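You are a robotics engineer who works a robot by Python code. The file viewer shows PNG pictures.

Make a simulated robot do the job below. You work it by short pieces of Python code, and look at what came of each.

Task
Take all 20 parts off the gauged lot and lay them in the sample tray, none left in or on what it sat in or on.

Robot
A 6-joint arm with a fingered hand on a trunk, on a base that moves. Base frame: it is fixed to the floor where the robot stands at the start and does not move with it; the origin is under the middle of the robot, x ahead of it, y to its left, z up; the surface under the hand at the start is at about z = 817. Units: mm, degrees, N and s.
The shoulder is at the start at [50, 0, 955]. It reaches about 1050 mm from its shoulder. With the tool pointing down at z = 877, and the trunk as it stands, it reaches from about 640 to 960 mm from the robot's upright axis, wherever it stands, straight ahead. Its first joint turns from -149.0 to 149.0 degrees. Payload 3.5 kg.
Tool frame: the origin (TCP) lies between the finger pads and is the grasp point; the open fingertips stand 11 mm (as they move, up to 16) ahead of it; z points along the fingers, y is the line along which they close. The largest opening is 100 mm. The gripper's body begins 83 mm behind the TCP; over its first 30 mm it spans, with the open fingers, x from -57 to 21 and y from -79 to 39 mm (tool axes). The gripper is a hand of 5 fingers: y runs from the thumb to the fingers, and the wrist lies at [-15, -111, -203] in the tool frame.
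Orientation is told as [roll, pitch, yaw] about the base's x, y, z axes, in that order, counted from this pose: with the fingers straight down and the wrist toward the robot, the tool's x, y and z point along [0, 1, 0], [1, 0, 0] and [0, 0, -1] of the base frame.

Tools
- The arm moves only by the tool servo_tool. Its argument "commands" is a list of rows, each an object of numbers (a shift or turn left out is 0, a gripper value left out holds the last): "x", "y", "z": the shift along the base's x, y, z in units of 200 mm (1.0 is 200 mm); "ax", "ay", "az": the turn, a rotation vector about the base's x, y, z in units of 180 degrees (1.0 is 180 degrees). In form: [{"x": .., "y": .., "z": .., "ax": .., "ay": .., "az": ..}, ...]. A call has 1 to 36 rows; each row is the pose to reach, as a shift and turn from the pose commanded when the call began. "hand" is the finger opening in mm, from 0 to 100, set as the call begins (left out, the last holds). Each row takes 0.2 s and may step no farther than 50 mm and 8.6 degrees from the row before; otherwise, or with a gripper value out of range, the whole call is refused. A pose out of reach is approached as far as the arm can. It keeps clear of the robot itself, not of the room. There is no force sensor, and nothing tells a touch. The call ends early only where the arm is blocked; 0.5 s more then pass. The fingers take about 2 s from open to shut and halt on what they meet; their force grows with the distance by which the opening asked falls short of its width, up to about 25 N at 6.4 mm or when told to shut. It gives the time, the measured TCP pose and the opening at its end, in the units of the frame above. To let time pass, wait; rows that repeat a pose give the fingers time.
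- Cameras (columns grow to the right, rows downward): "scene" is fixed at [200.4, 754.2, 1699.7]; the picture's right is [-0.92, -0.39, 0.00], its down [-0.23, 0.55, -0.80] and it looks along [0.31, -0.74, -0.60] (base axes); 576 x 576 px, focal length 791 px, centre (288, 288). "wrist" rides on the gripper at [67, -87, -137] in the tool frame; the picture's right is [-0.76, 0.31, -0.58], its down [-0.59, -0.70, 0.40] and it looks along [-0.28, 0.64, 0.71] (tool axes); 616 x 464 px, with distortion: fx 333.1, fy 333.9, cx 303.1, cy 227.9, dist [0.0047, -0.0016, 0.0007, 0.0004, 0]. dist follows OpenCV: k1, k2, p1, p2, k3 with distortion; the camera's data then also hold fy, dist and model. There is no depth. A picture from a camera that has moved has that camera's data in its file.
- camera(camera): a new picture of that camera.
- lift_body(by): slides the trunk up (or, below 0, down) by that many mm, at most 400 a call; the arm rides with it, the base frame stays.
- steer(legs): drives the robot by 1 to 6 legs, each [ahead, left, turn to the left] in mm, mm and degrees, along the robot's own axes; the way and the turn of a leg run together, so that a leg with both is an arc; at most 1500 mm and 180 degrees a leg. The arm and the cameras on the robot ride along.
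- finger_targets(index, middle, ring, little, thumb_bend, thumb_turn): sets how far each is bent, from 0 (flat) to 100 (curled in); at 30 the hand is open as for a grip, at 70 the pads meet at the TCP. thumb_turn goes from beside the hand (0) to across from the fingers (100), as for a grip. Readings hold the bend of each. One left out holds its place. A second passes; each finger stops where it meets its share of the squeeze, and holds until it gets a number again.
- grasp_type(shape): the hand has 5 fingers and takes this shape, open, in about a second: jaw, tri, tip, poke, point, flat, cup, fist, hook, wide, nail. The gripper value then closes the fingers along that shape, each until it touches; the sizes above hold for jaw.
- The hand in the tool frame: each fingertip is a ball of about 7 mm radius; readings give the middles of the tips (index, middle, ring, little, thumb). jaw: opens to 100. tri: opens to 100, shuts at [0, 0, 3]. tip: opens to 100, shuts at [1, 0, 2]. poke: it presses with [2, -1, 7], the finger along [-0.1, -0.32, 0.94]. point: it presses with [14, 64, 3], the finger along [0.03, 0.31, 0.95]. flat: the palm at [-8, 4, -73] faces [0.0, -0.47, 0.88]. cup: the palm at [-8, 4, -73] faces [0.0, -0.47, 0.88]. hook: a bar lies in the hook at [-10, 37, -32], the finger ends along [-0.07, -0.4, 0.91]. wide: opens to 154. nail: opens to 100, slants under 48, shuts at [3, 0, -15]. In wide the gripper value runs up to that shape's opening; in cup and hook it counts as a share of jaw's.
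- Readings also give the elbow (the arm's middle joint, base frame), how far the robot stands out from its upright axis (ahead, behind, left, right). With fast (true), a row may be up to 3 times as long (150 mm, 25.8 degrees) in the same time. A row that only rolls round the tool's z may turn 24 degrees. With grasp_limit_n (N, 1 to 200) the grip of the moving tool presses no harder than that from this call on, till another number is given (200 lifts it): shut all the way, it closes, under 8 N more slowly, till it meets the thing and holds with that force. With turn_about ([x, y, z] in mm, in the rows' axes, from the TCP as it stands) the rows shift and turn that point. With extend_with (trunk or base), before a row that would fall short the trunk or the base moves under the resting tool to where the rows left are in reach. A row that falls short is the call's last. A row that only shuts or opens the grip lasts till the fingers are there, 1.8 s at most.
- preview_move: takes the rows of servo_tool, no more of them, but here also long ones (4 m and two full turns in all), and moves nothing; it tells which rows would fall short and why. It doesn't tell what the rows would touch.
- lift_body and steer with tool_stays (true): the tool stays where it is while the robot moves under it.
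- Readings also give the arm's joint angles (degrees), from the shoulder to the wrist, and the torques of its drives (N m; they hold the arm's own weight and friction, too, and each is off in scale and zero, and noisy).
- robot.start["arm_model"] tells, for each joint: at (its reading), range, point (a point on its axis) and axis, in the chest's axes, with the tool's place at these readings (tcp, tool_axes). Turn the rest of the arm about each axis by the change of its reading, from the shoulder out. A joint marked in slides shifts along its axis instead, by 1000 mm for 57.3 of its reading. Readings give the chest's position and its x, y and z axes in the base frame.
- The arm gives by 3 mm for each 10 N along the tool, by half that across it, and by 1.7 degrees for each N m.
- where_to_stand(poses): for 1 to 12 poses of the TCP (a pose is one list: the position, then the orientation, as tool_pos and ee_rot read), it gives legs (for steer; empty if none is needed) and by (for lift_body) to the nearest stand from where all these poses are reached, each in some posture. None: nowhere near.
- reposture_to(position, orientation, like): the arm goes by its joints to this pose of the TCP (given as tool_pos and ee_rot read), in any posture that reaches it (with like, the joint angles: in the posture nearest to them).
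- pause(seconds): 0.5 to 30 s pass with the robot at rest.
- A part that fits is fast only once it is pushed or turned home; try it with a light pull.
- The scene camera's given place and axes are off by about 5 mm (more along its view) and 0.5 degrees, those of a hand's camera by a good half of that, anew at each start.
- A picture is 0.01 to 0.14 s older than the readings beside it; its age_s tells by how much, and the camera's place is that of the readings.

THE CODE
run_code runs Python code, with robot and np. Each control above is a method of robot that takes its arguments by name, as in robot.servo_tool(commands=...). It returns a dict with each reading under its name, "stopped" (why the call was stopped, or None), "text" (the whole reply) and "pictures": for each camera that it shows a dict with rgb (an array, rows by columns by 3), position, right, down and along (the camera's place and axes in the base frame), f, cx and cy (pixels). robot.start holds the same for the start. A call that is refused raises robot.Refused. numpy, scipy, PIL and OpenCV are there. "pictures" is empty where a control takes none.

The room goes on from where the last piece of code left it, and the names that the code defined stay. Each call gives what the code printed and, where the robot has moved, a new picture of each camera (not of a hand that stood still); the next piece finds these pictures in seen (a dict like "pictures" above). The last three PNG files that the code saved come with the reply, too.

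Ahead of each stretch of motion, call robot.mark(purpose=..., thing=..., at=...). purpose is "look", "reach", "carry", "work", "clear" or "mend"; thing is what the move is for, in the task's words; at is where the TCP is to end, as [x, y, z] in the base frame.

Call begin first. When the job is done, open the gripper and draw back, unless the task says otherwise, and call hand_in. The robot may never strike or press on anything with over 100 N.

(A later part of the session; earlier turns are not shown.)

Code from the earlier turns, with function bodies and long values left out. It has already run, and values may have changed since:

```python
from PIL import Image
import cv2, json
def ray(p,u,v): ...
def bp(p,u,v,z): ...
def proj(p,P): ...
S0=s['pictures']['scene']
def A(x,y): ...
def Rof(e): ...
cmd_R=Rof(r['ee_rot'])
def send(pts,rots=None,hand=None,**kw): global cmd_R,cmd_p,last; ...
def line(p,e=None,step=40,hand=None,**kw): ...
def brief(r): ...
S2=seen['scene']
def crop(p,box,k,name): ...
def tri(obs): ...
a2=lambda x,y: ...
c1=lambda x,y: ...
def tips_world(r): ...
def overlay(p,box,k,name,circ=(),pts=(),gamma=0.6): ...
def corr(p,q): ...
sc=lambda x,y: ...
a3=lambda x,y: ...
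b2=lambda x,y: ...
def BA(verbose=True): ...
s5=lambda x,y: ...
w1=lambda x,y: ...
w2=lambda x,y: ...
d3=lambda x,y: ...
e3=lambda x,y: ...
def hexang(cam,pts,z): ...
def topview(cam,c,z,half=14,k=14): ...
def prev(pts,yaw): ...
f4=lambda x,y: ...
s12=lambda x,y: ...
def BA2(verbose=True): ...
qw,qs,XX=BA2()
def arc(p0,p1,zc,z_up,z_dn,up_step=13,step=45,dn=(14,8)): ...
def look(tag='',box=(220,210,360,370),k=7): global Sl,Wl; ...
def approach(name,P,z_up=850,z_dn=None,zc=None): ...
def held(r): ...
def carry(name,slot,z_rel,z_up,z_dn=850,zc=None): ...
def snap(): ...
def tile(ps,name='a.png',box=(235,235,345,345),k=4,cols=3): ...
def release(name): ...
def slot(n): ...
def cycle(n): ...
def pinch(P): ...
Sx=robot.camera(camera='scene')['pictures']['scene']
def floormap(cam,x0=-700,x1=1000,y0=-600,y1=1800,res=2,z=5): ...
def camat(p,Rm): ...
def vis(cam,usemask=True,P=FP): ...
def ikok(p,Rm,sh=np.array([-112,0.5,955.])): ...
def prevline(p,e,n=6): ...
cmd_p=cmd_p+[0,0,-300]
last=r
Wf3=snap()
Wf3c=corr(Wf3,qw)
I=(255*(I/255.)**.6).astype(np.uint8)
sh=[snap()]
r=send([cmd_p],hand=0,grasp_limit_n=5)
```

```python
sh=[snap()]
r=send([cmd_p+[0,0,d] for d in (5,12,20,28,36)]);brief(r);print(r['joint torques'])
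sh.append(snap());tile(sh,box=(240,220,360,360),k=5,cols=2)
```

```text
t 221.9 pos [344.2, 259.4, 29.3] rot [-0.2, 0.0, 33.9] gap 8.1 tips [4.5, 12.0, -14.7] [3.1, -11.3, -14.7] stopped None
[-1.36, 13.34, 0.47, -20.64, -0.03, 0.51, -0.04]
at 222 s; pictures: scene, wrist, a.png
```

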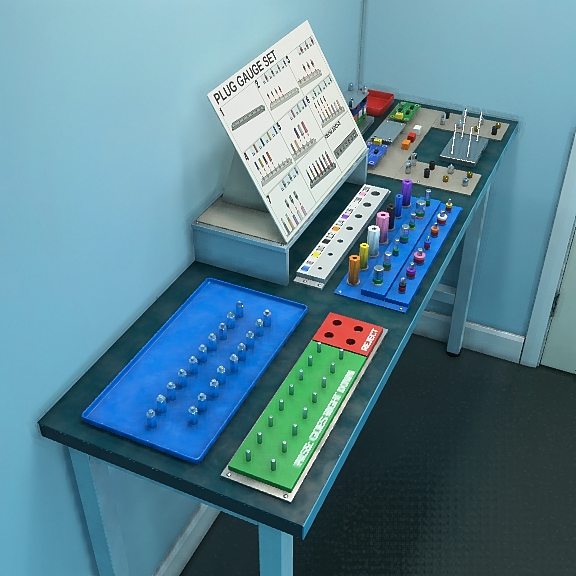

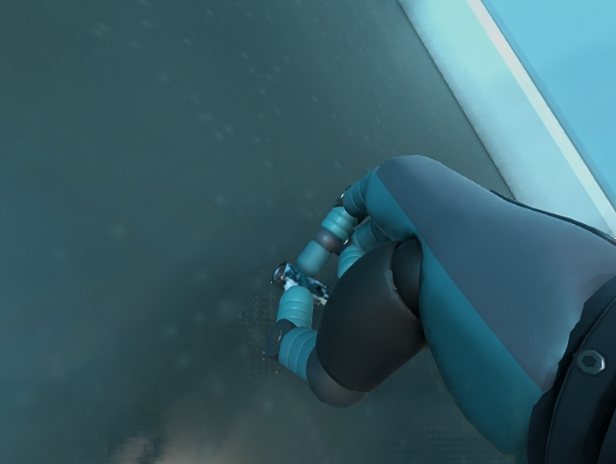

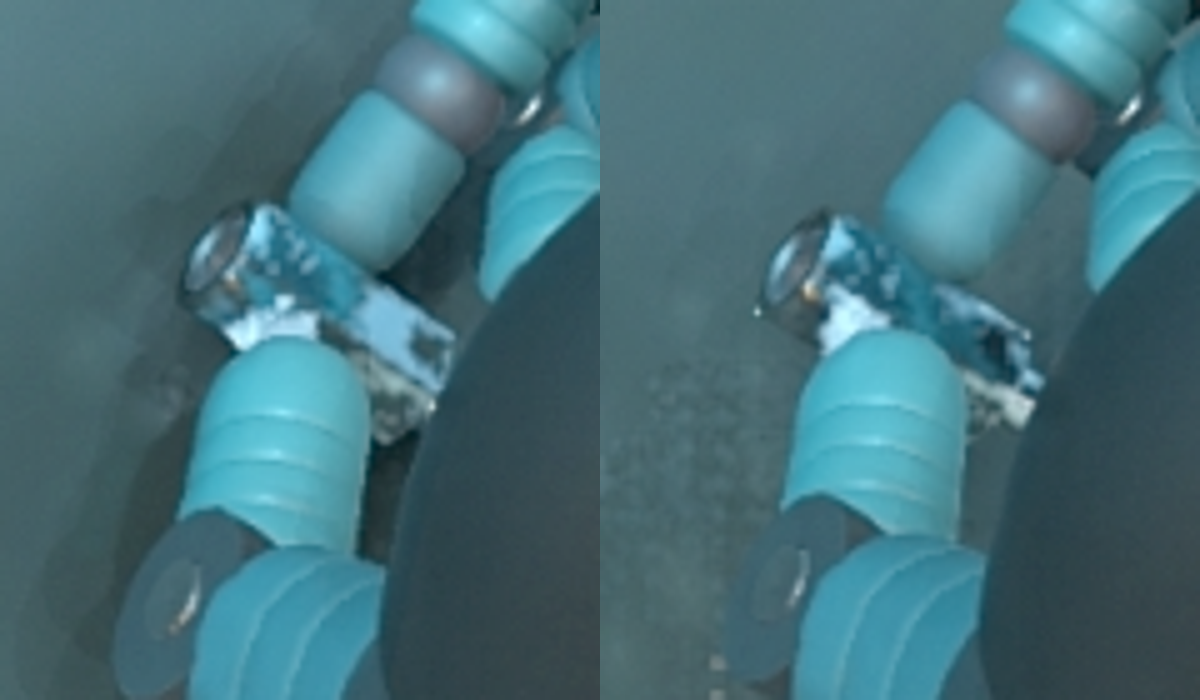

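```python
sh=[snap()]
r=robot.pause(seconds=2);last=r;brief(r)
sh.append(snap());tile(sh,box=(255,240,345,330),k=7,cols=2)
```

```text
t 223.9 pos [344.1, 259.5, 29.1] rot [-0.2, 0.0, 33.9] gap 8.1 tips [4.5, 12.0, -14.7] [3.1, -11.3, -14.7] stopped None
at 224 s; pictures: scene, wrist, a.png
```

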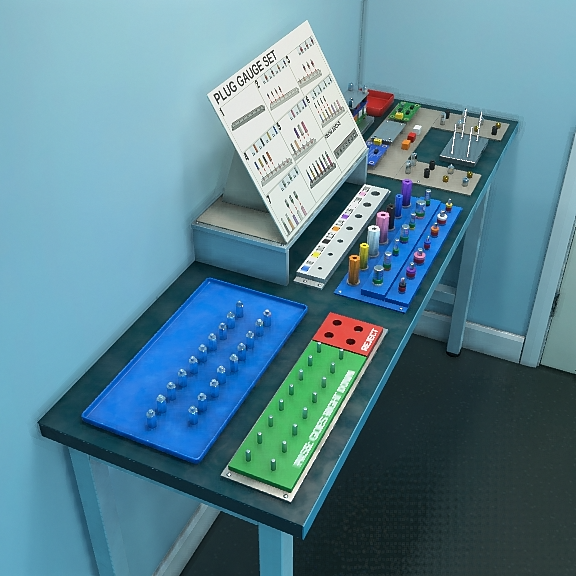

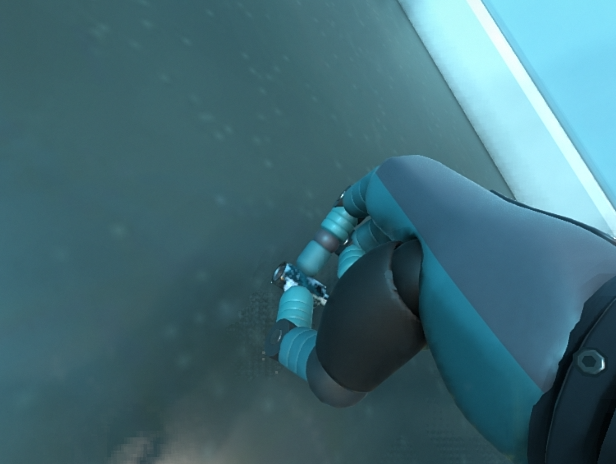

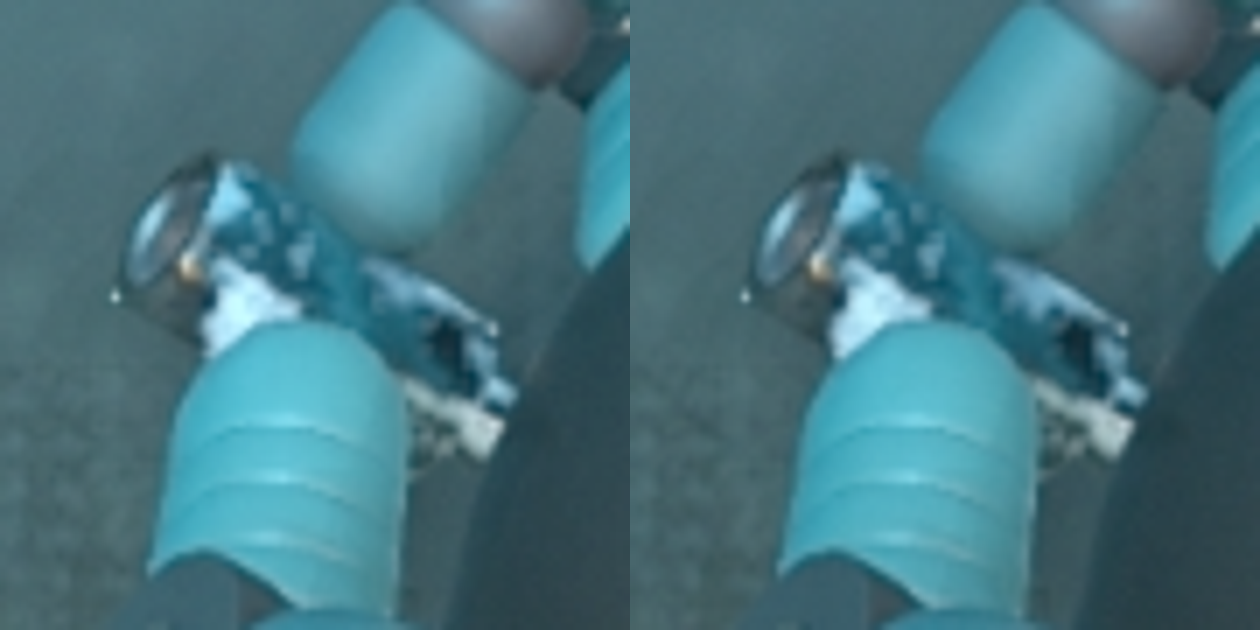

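```python
robot.mark(purpose="carry",thing="20th part from the floor to the sample tray",at=[672,-259,800])
ref=snap()
def drift(p):
    a=cv2.cvtColor(ref['rgb'],cv2.COLOR_RGB2GRAY)[260:290,270:292];b=cv2.cvtColor(p['rgb'],cv2.COLOR_RGB2GRAY)[250:300,260:302]
    m=cv2.matchTemplate(b,a,cv2.TM_CCOEFF_NORMED);_,v,_,l=cv2.minMaxLoc(m);return (l[0]-10,l[1]-10),round(v,2)
a=cmd_p.copy();b=np.array([356,278,140.]);ts=np.arange(1,8)/7
r=send([a+(b-a)*(t*t*(3-2*t)) for t in ts]);brief(r)
sh=[ref,snap()];d=drift(sh[-1]);print(d)
if max(map(abs,d[0]))<=1 and held(r):
    r=robot.lift_body(by=300);last=r;cmd_p=cmd_p+[0,0,300];brief(r)
    sh.append(snap());print(drift(sh[-1]))
tile(sh,box=(255,240,345,330),k=5,cols=3)
```

```text
t 225.7 pos [356.6, 279.4, 137.6] rot [-0.2, 0.1, 33.9] gap 7.8 tips [4.5, 12.0, -14.7] [3.3, -10.0, -14.9] stopped None
((1, 10), 0.47)
at 226 s; pictures: scene, wrist, a.png
```

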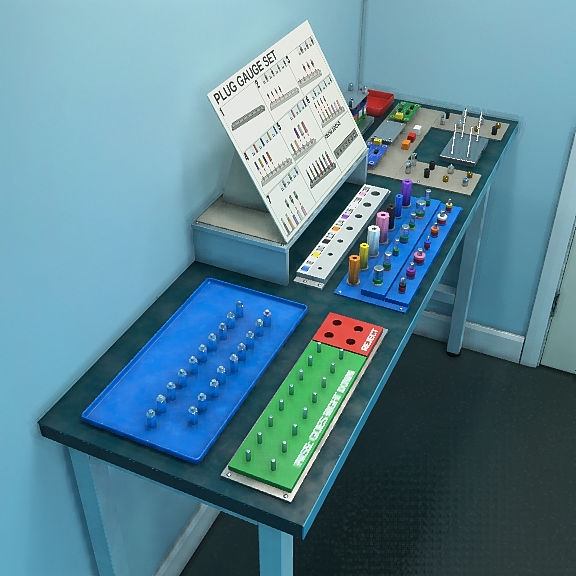

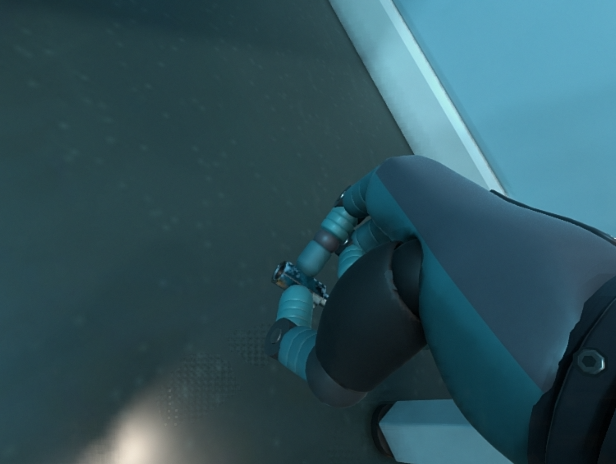

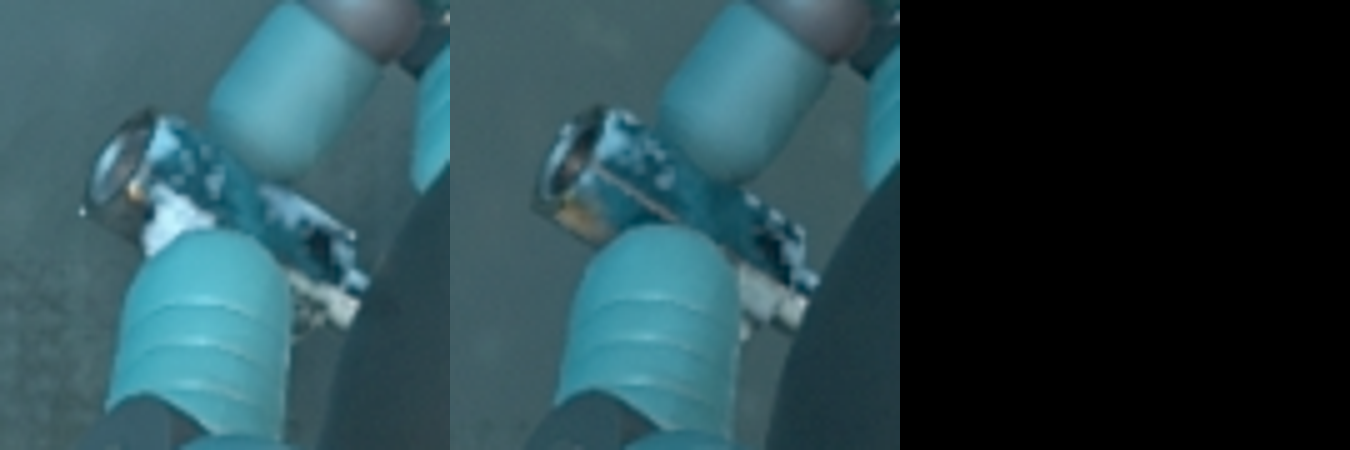

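```python
r=robot.lift_body(by=300);last=r;cmd_p=cmd_p+[0,0,300];brief(r)
sh.append(snap());tile(sh,box=(255,240,345,330),k=5,cols=3)
from scipy.interpolate import CubicSpline
def spline(way,yaws,n):
    way=np.array(way,float);d=np.r_[0,np.cumsum(np.linalg.norm(np.diff(way,axis=0),axis=1))]
    from scipy.interpolate import PchipInterpolator
    cs=PchipInterpolator(d,way);cy=PchipInterpolator(d,yaws)
    v=np.minimum(1,np.minimum(np.arange(1,n+1)/4,np.arange(n,0,-1)/5));sN=np.cumsum(v)/v.sum()*d[-1]
    return list(cs(sN)),[Rof([0,0,float(y)]) for y in cy(sN)]
pts,rots=spline([cmd_p,[395,335,680],[410,325,830],[470,260,885],[600,90,885],[668,-170,875],[672,-259,850]],[34,34,34,32,22,5,-1],33)
print(np.round(pts),np.linalg.norm(np.diff([cmd_p]+pts,axis=0),axis=1).max())
rows=[dict(zip(['x','y','z','ax','ay','az'],map(float,np.r_[(p-cmd_p)/200,(q*cmd_R.inv()).as_rotvec(degrees=True)/180]))) for p,q in zip(pts,rots)]
print(robot.preview_move(commands=rows)['text'])
```

```text
t 229.8 pos [357.1, 279.9, 437.3] rot [-0.2, 0.0, 33.9] gap 7.8 tips [4.5, 12.0, -14.7] [3.3, -10.0, -14.9] stopped None
[[ 358.  282.  449.]
 [ 361.  289.  466.]
 [ 366.  299.  492.]
 [ 372.  310.  527.]
 [ 378.  320.  562.]
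 [ 384.  328.  597.]
 [ 389.  333.  633.]
 [ 394.  335.  669.]
 [ 398.  335.  706.]
 [ 400.  333.  746.]
 [ 403.  331.  784.]
 [ 407.  327.  818.]
 [ 416.  319.  844.]
 [ 438.  296.  869.]
 [ 463.  268.  884.]
 [ 486.  242.  885.]
 [ 511.  214.  885.]
 [ 536.  186.  885.]
 [ 560.  156.  885.]
 [ 581.  126.  885.]
 [ 598.   94.  885.]
 [ 611.   62.  885.]
 [ 624.   28.  884.]
 [ 636.   -8.  883.]
 [ 646.  -44.  882.]
 [ 655.  -81.  881.]
 [ 662. -117.  879.]
 [ 667. -153.  876.]
 [ 669. -189.  872.]
 [ 671. -217.  865.]
 [ 672. -238.  857.]
 [ 672. -252.  852.]
 [ 672. -259.  850.]] 41.01610905801078
every row is in reach
fingertips at the last pose, as now bent (base frame): [[685.0, -254.0, 864.0], [658.0, -266.0, 895.0], [653.0, -281.0, 903.0], [655.0, -290.0, 910.0], [663.0, -255.0, 864.0]]
at 230 s; pictures: scene, wrist, a.png
```

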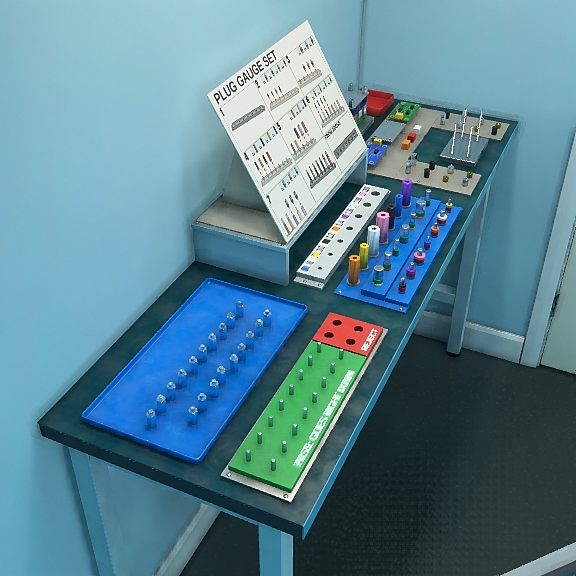

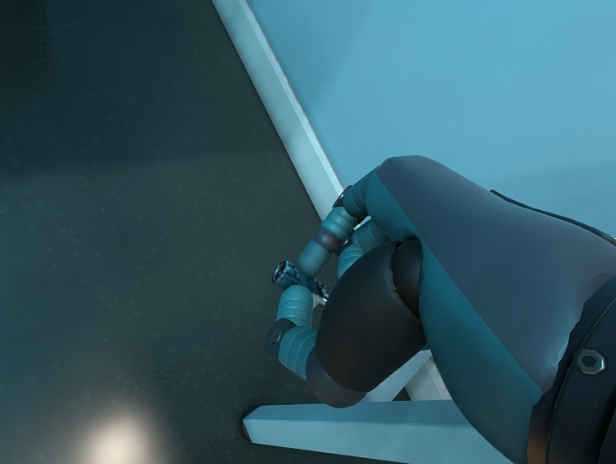

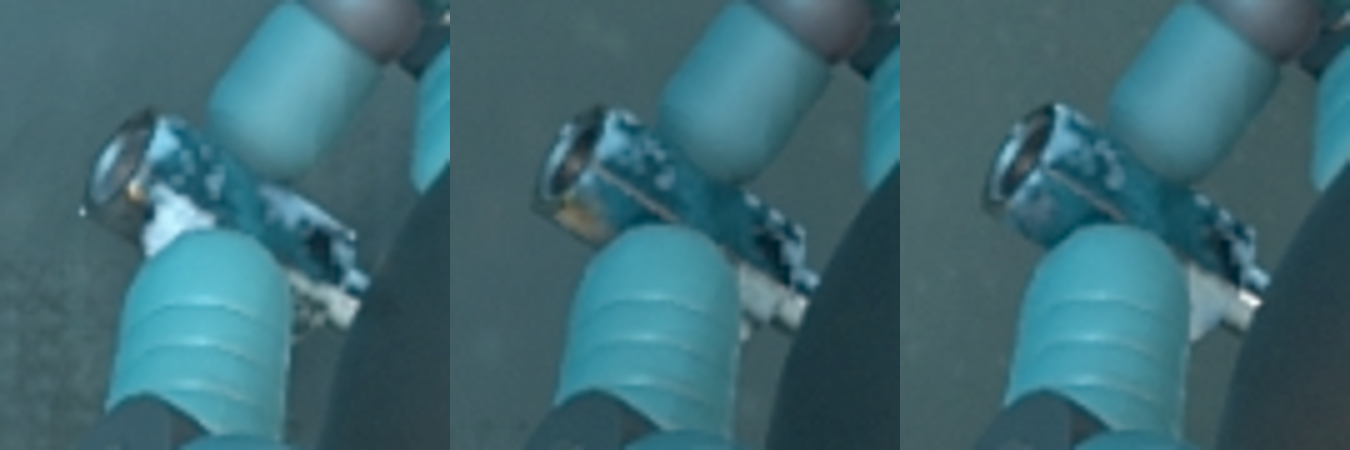

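```python
r=send(pts+[np.array([672,-259,838.]),np.array([672,-259,828.])],rots+[rots[-1]]*2);print(r['text'])
look(box=(170,170,430,400),k=4)
```

```text
t: 237.1
tool_pos: [672.9, -258.8, 826.9]
ee_rot: [0.1, 0.0, -0.9]
finger_gap: 7.7
shape: nail
bend: [75.0, 100.0, 100.0, 100.0, 48.0, 100.0]
fingertips: [[4.5, 12.0, -14.7], [-8.1, -15.5, -46.0], [-23.2, -19.3, -53.8], [-31.5, -17.2, -61.2], [3.3, -10.0, -14.9]]
joint angles: [22.2, 95.8, 0.0, 14.3, 14.3, -61.5, -24.0]
joint torques: [-0.97, 22.05, 0.17, 2.48, 0.32, 0.7, -0.05]
elbow: [470.8, -231.5, 1021.4]
joints allow a turn about the tool's z of: [100.0, -50.0]
trunk travel left (down, up): [-450.0, 260.0]
robot x, y, heading: [-163.9, 0.1, 0.2]
stands out: [890.0, 331.0, 310.0, 325.0]
chest position: [-161.3, -1.3, 955.0]
chest axes: [[1.0, 0.0049, 0.0003], [-0.0049, 1.0, 0.0], [-0.0003, 0.0, 1.0]]
at 237 s; pictures: scene, wrist, a.png, c.png
```

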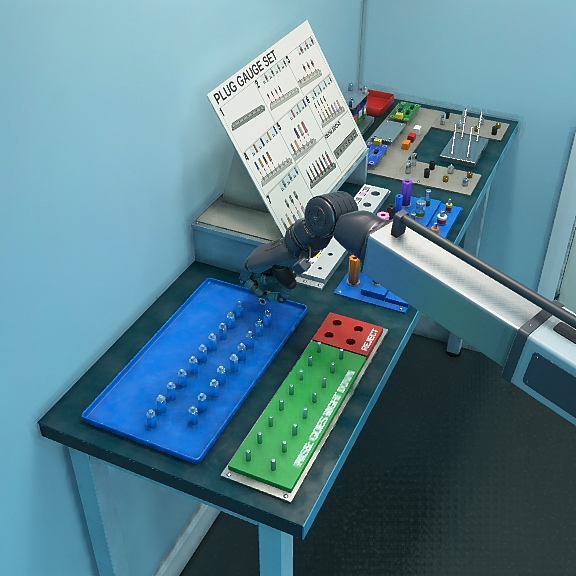

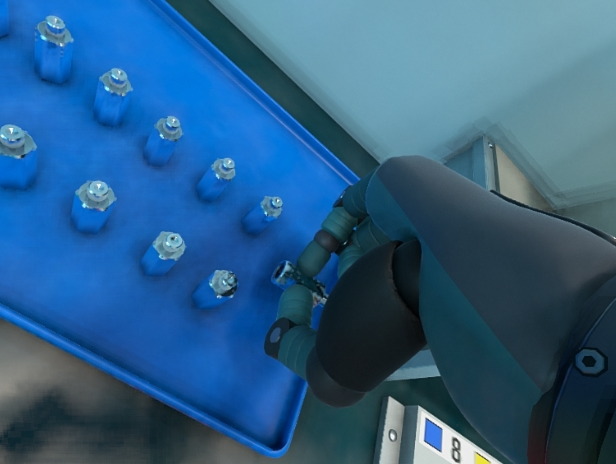

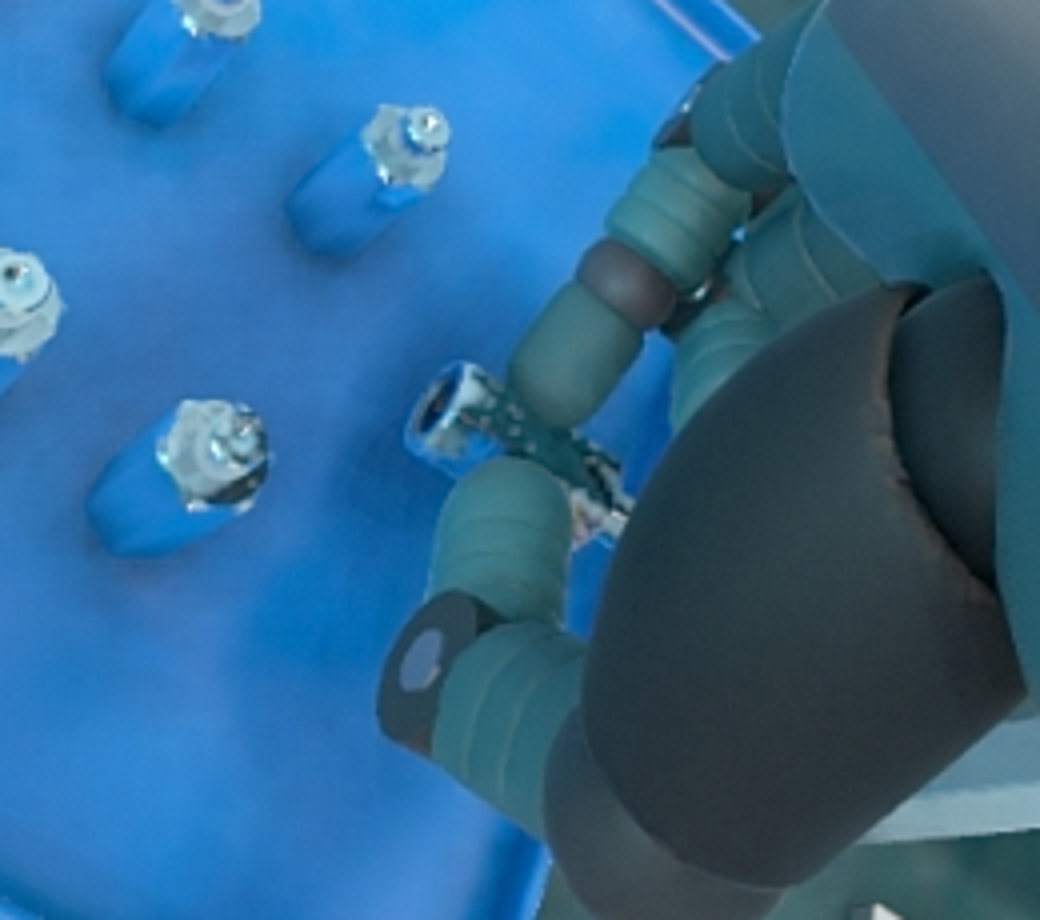

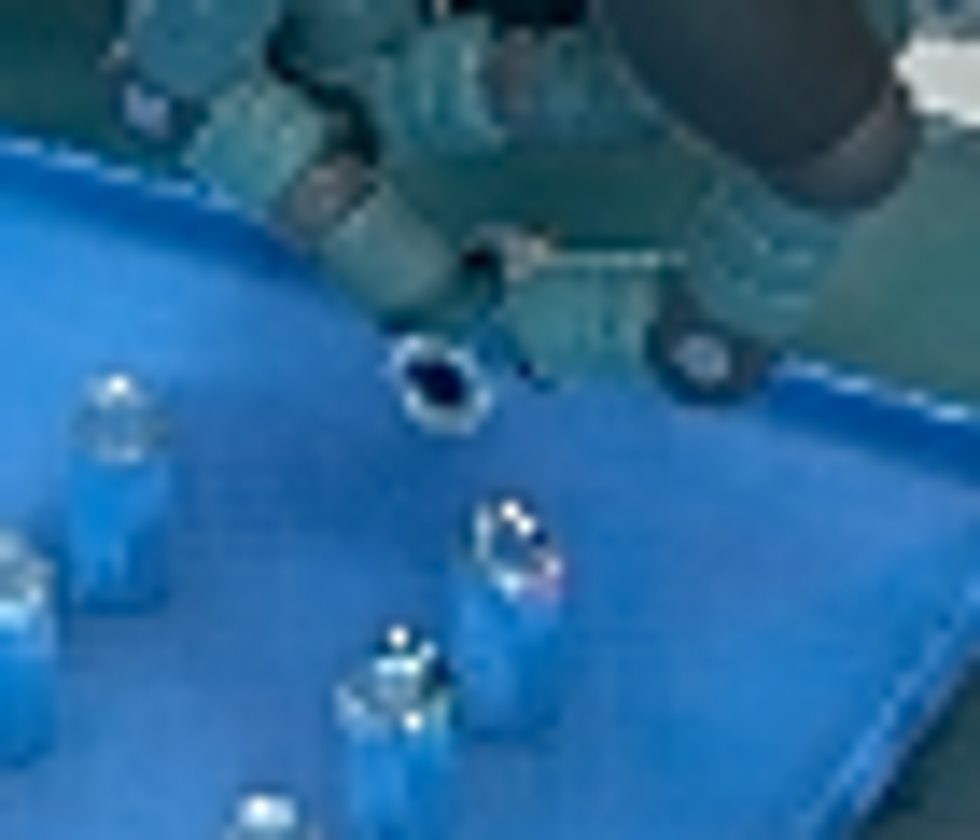

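```python
c=corr(Wl,qw)
rim=[bp(c,281,452,808),bp(c,305,385,808)];nb=[bp(c,223.5,283.5,826.5),bp(c,271,206,826.5)];end=bp(c,279.5,273,835.5)
print(np.round(rim,1),np.round(nb,1),end.round(1))
if rim[1][1]<-286 and nb[0][1]>-229:
    r=send([[672,-259.5,817],[672,-259.5,808],[672,-259.5,803],[672,-259.5,801]]);brief(r);print(r['joint torques'])
    look(box=(170,170,430,400),k=4)
```

```text
[[ 610.5 -289.5  808. ]
 [ 642.7 -292.1  808. ]] [[ 657.9 -222.3  826.5]
 [ 713.7 -225.3  826.5]] [ 674.1 -242.5  835.5]
t 238.2 pos [672.4, -257.8, 801.3] rot [0.1, -0.1, -0.9] gap 7.8 tips [4.5, 12.0, -14.7] [3.3, -10.0, -14.9] stopped None
[-0.97, 20.62, 0.15, 1.88, 0.31, 0.53, -0.12]
at 238 s; pictures: scene, wrist, a.png, c.png
```

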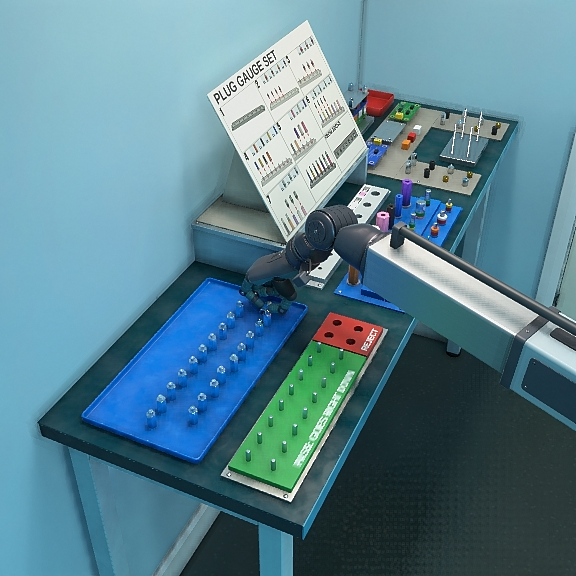

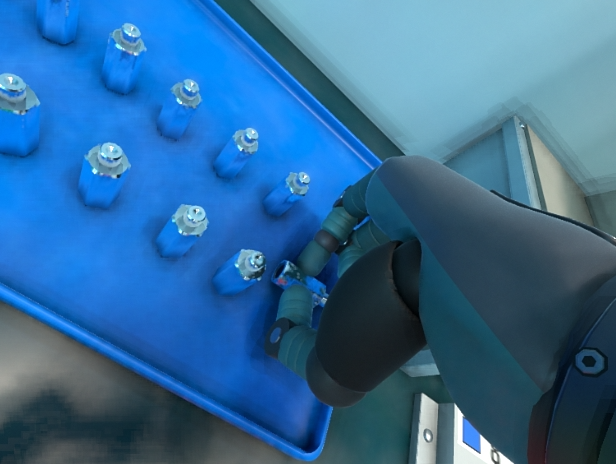

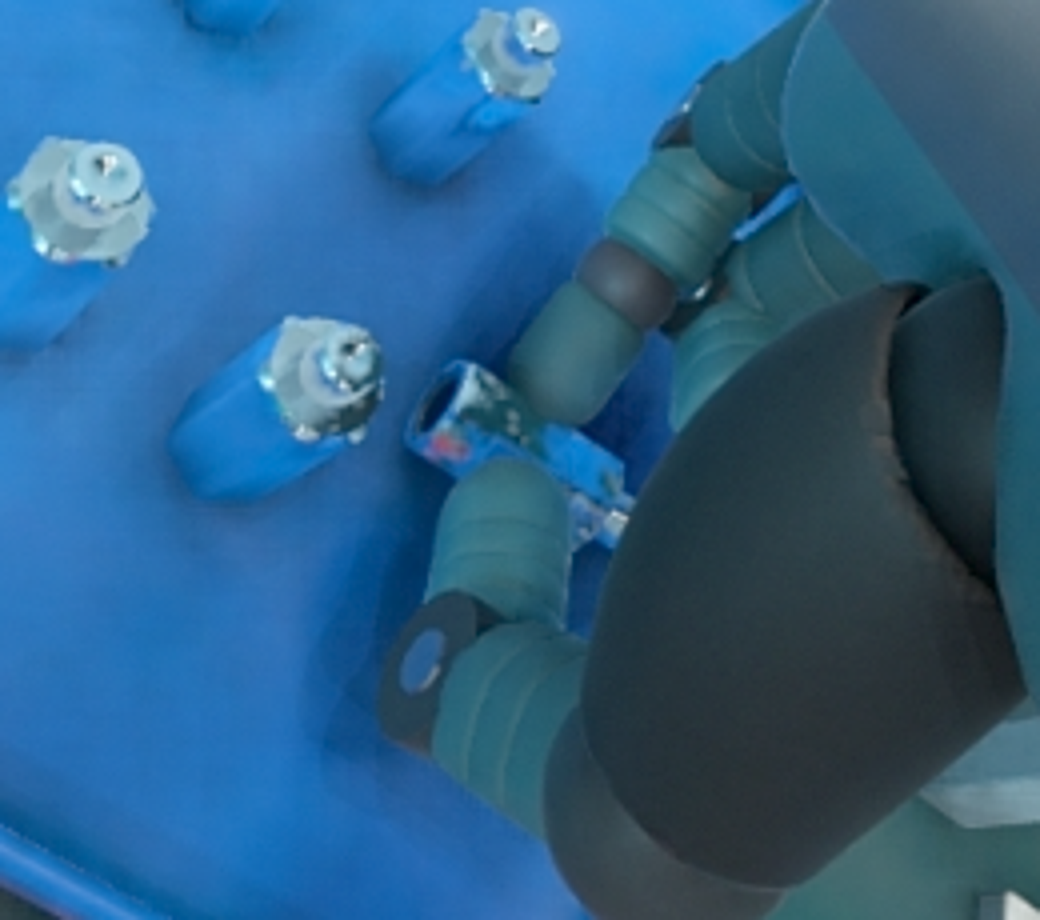

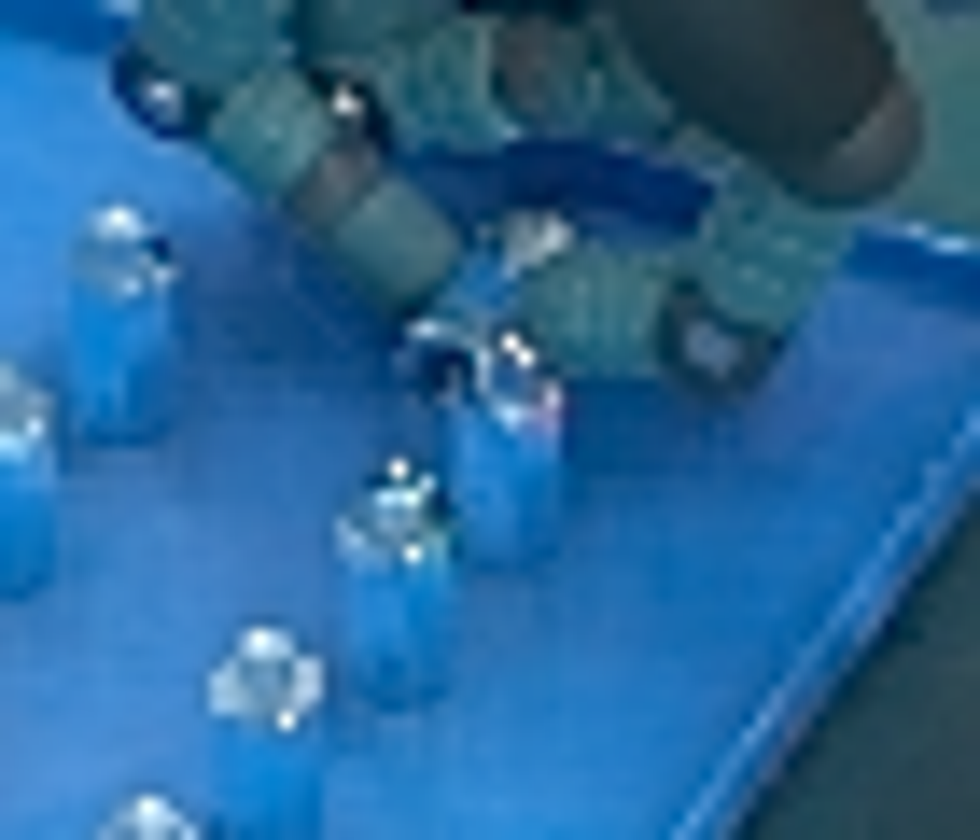

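```python
robot.mark(purpose="clear",thing="20th part in the sample tray",at=[540,-300,980])
r=send([cmd_p],hand=28);brief(r)
t=np.array(r['fingertips'])
if t[0,1]-t[4,1]<36:
    r=send([cmd_p],hand=28);brief(r)
sh=[snap()];tile(sh,'b.png',box=(220,220,360,360),k=6,cols=1)
t=np.array(r['fingertips'])
if t[0,1]-t[4,1]>33:
    x,y=cmd_p[:2]
    r=send([[x,y,808],[x,y,825],[x,y,850],[x-8,y,882],[x-32,y-5,915],[x-66,y-15,945],[x-100,y-28,967],[545,-297,977],[540,-300,980]]);brief(r)
```

```text
t 239.9 pos [672.4, -257.8, 800.9] rot [0.1, 0.0, -0.9] gap 28.3 tips [2.7, 21.6, -14.2] [2.9, -22.1, -14.5] stopped None
t 242.0 pos [539.6, -298.0, 980.1] rot [-0.1, -0.3, -1.0] gap 27.8 tips [2.7, 21.6, -14.2] [2.9, -22.1, -14.5] stopped None
at 242 s; pictures: scene, wrist, b.png
```

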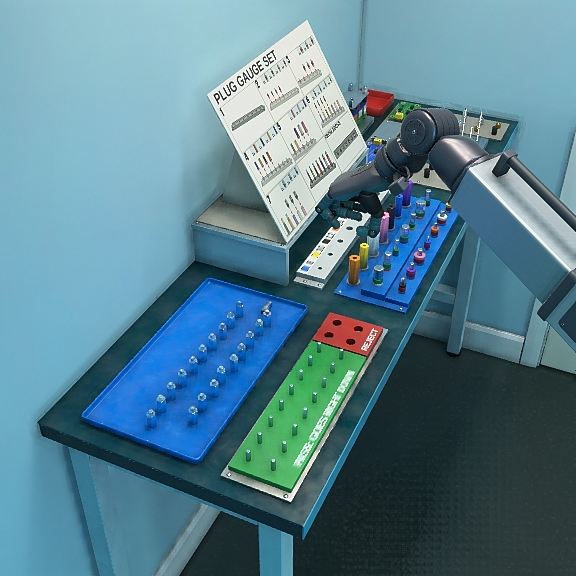

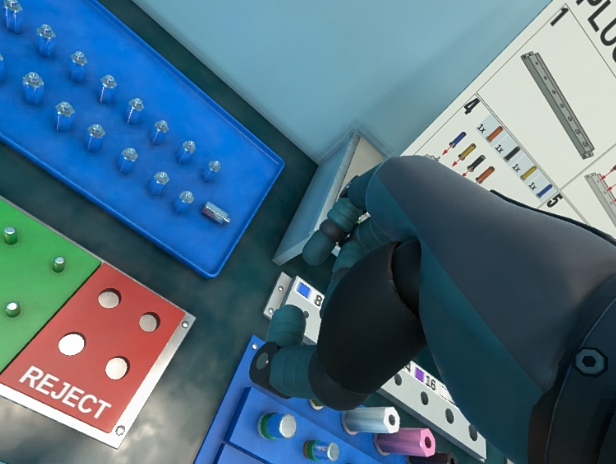

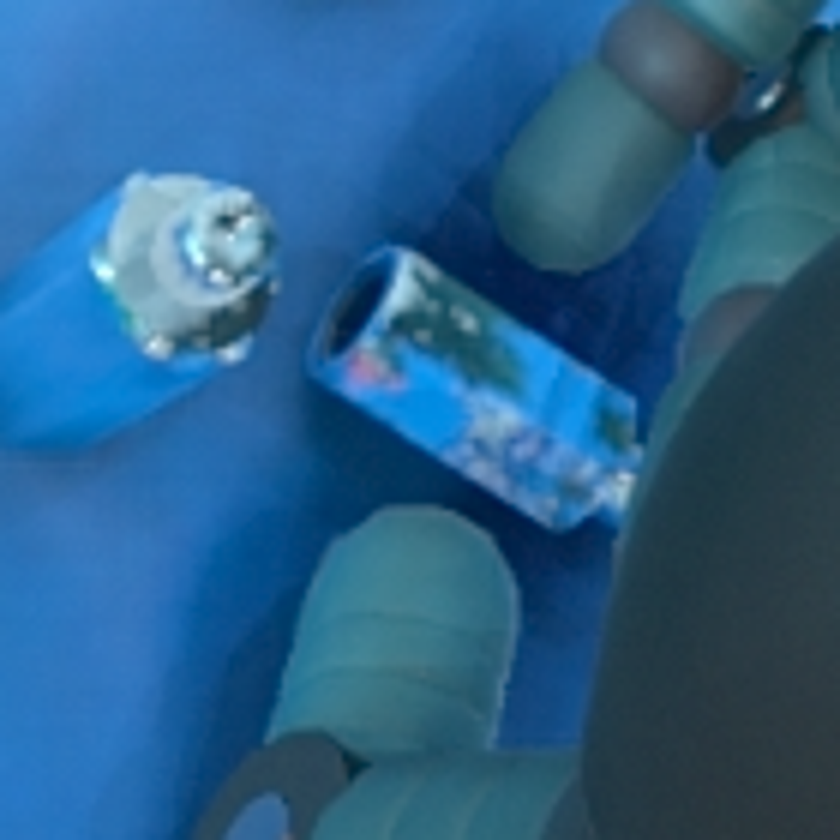

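```python
Se=robot.camera(camera='scene')['pictures']['scene'];We=snap()
overlay(Se,(70,265,400,510),4,'a.png',gamma=.8)
overlay(We,(0,0,400,340),3,'b.png',gamma=.8)
A_=Image.fromarray(np.hstack([S2['rgb'][60:330,270:530]*0+S0['rgb'][60:330,270:530],Sx['rgb'][60:330,270:530]]));A_.resize((1300,675),Image.LANCZOS).save('c.png')
```

```text
at 242 s; pictures: a.png, b.png, c.png
```

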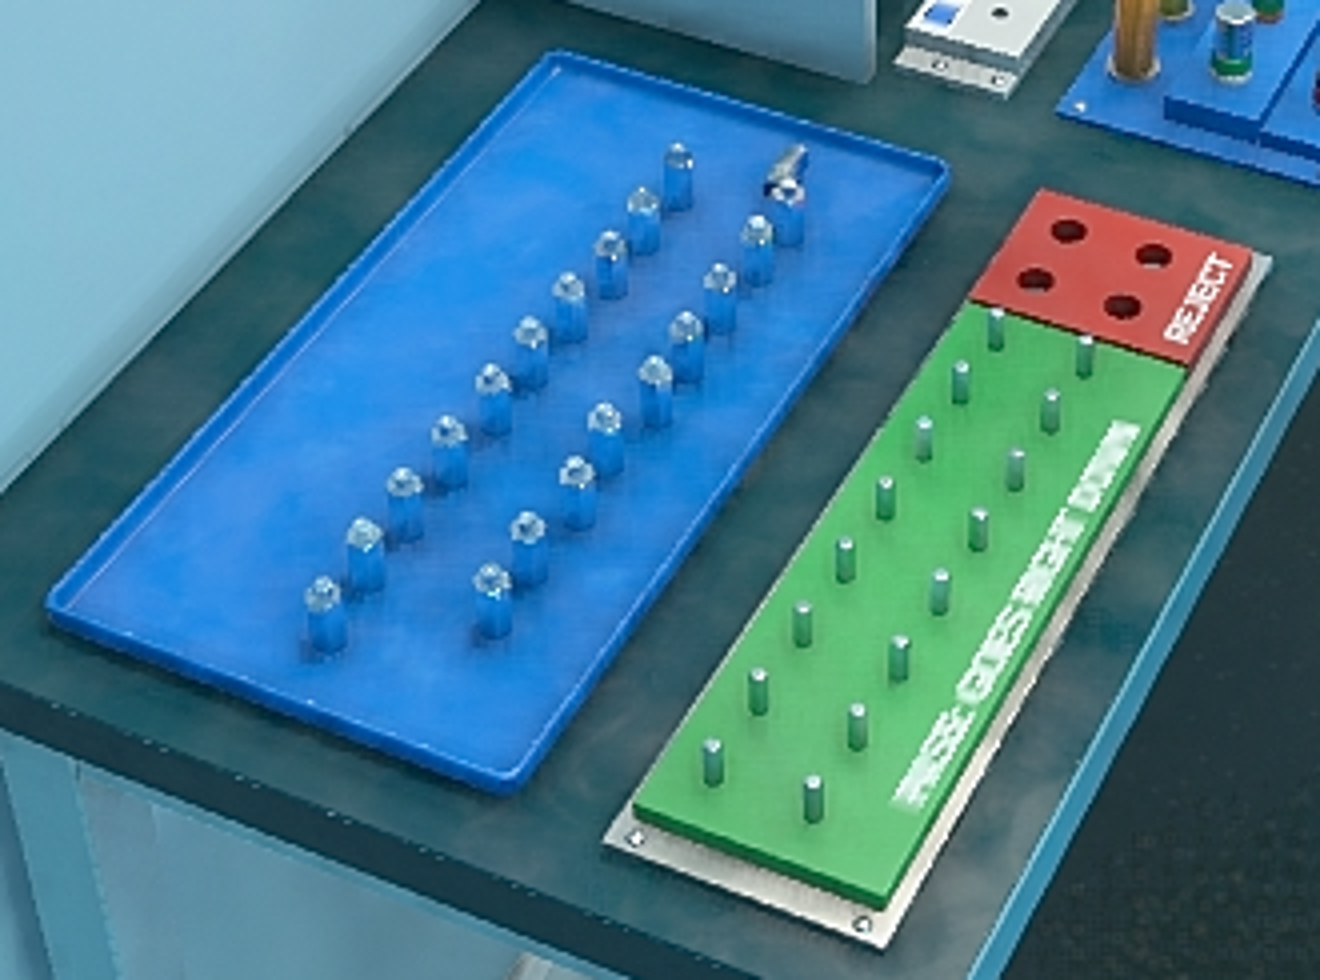

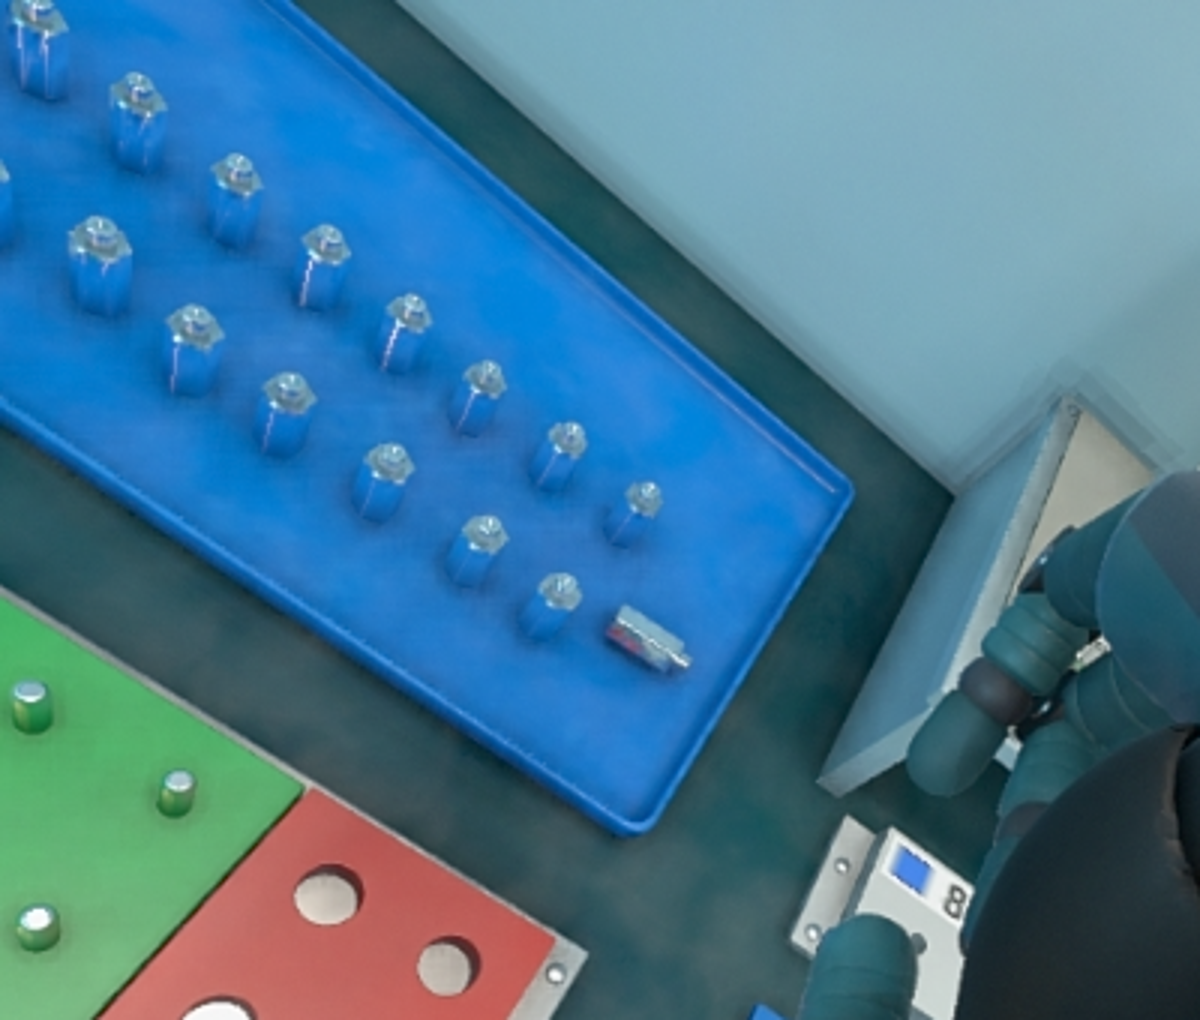

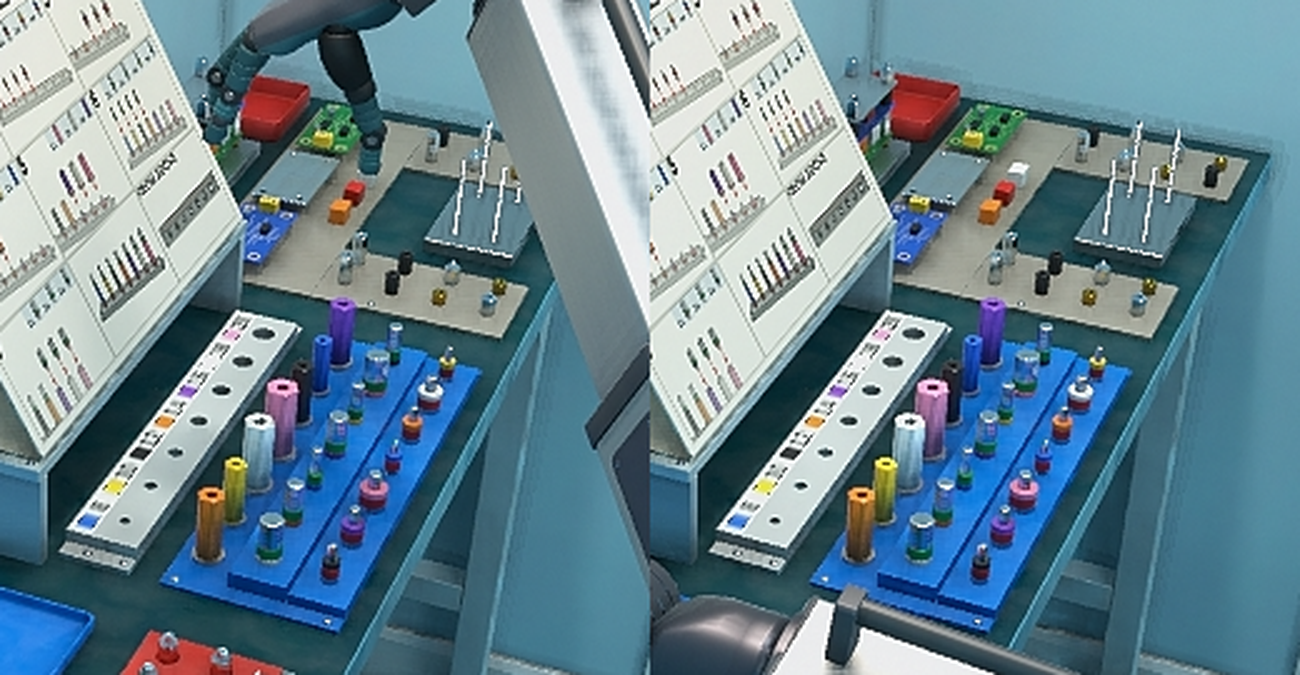

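Request:
hand_in()

```text
Handed in.
```

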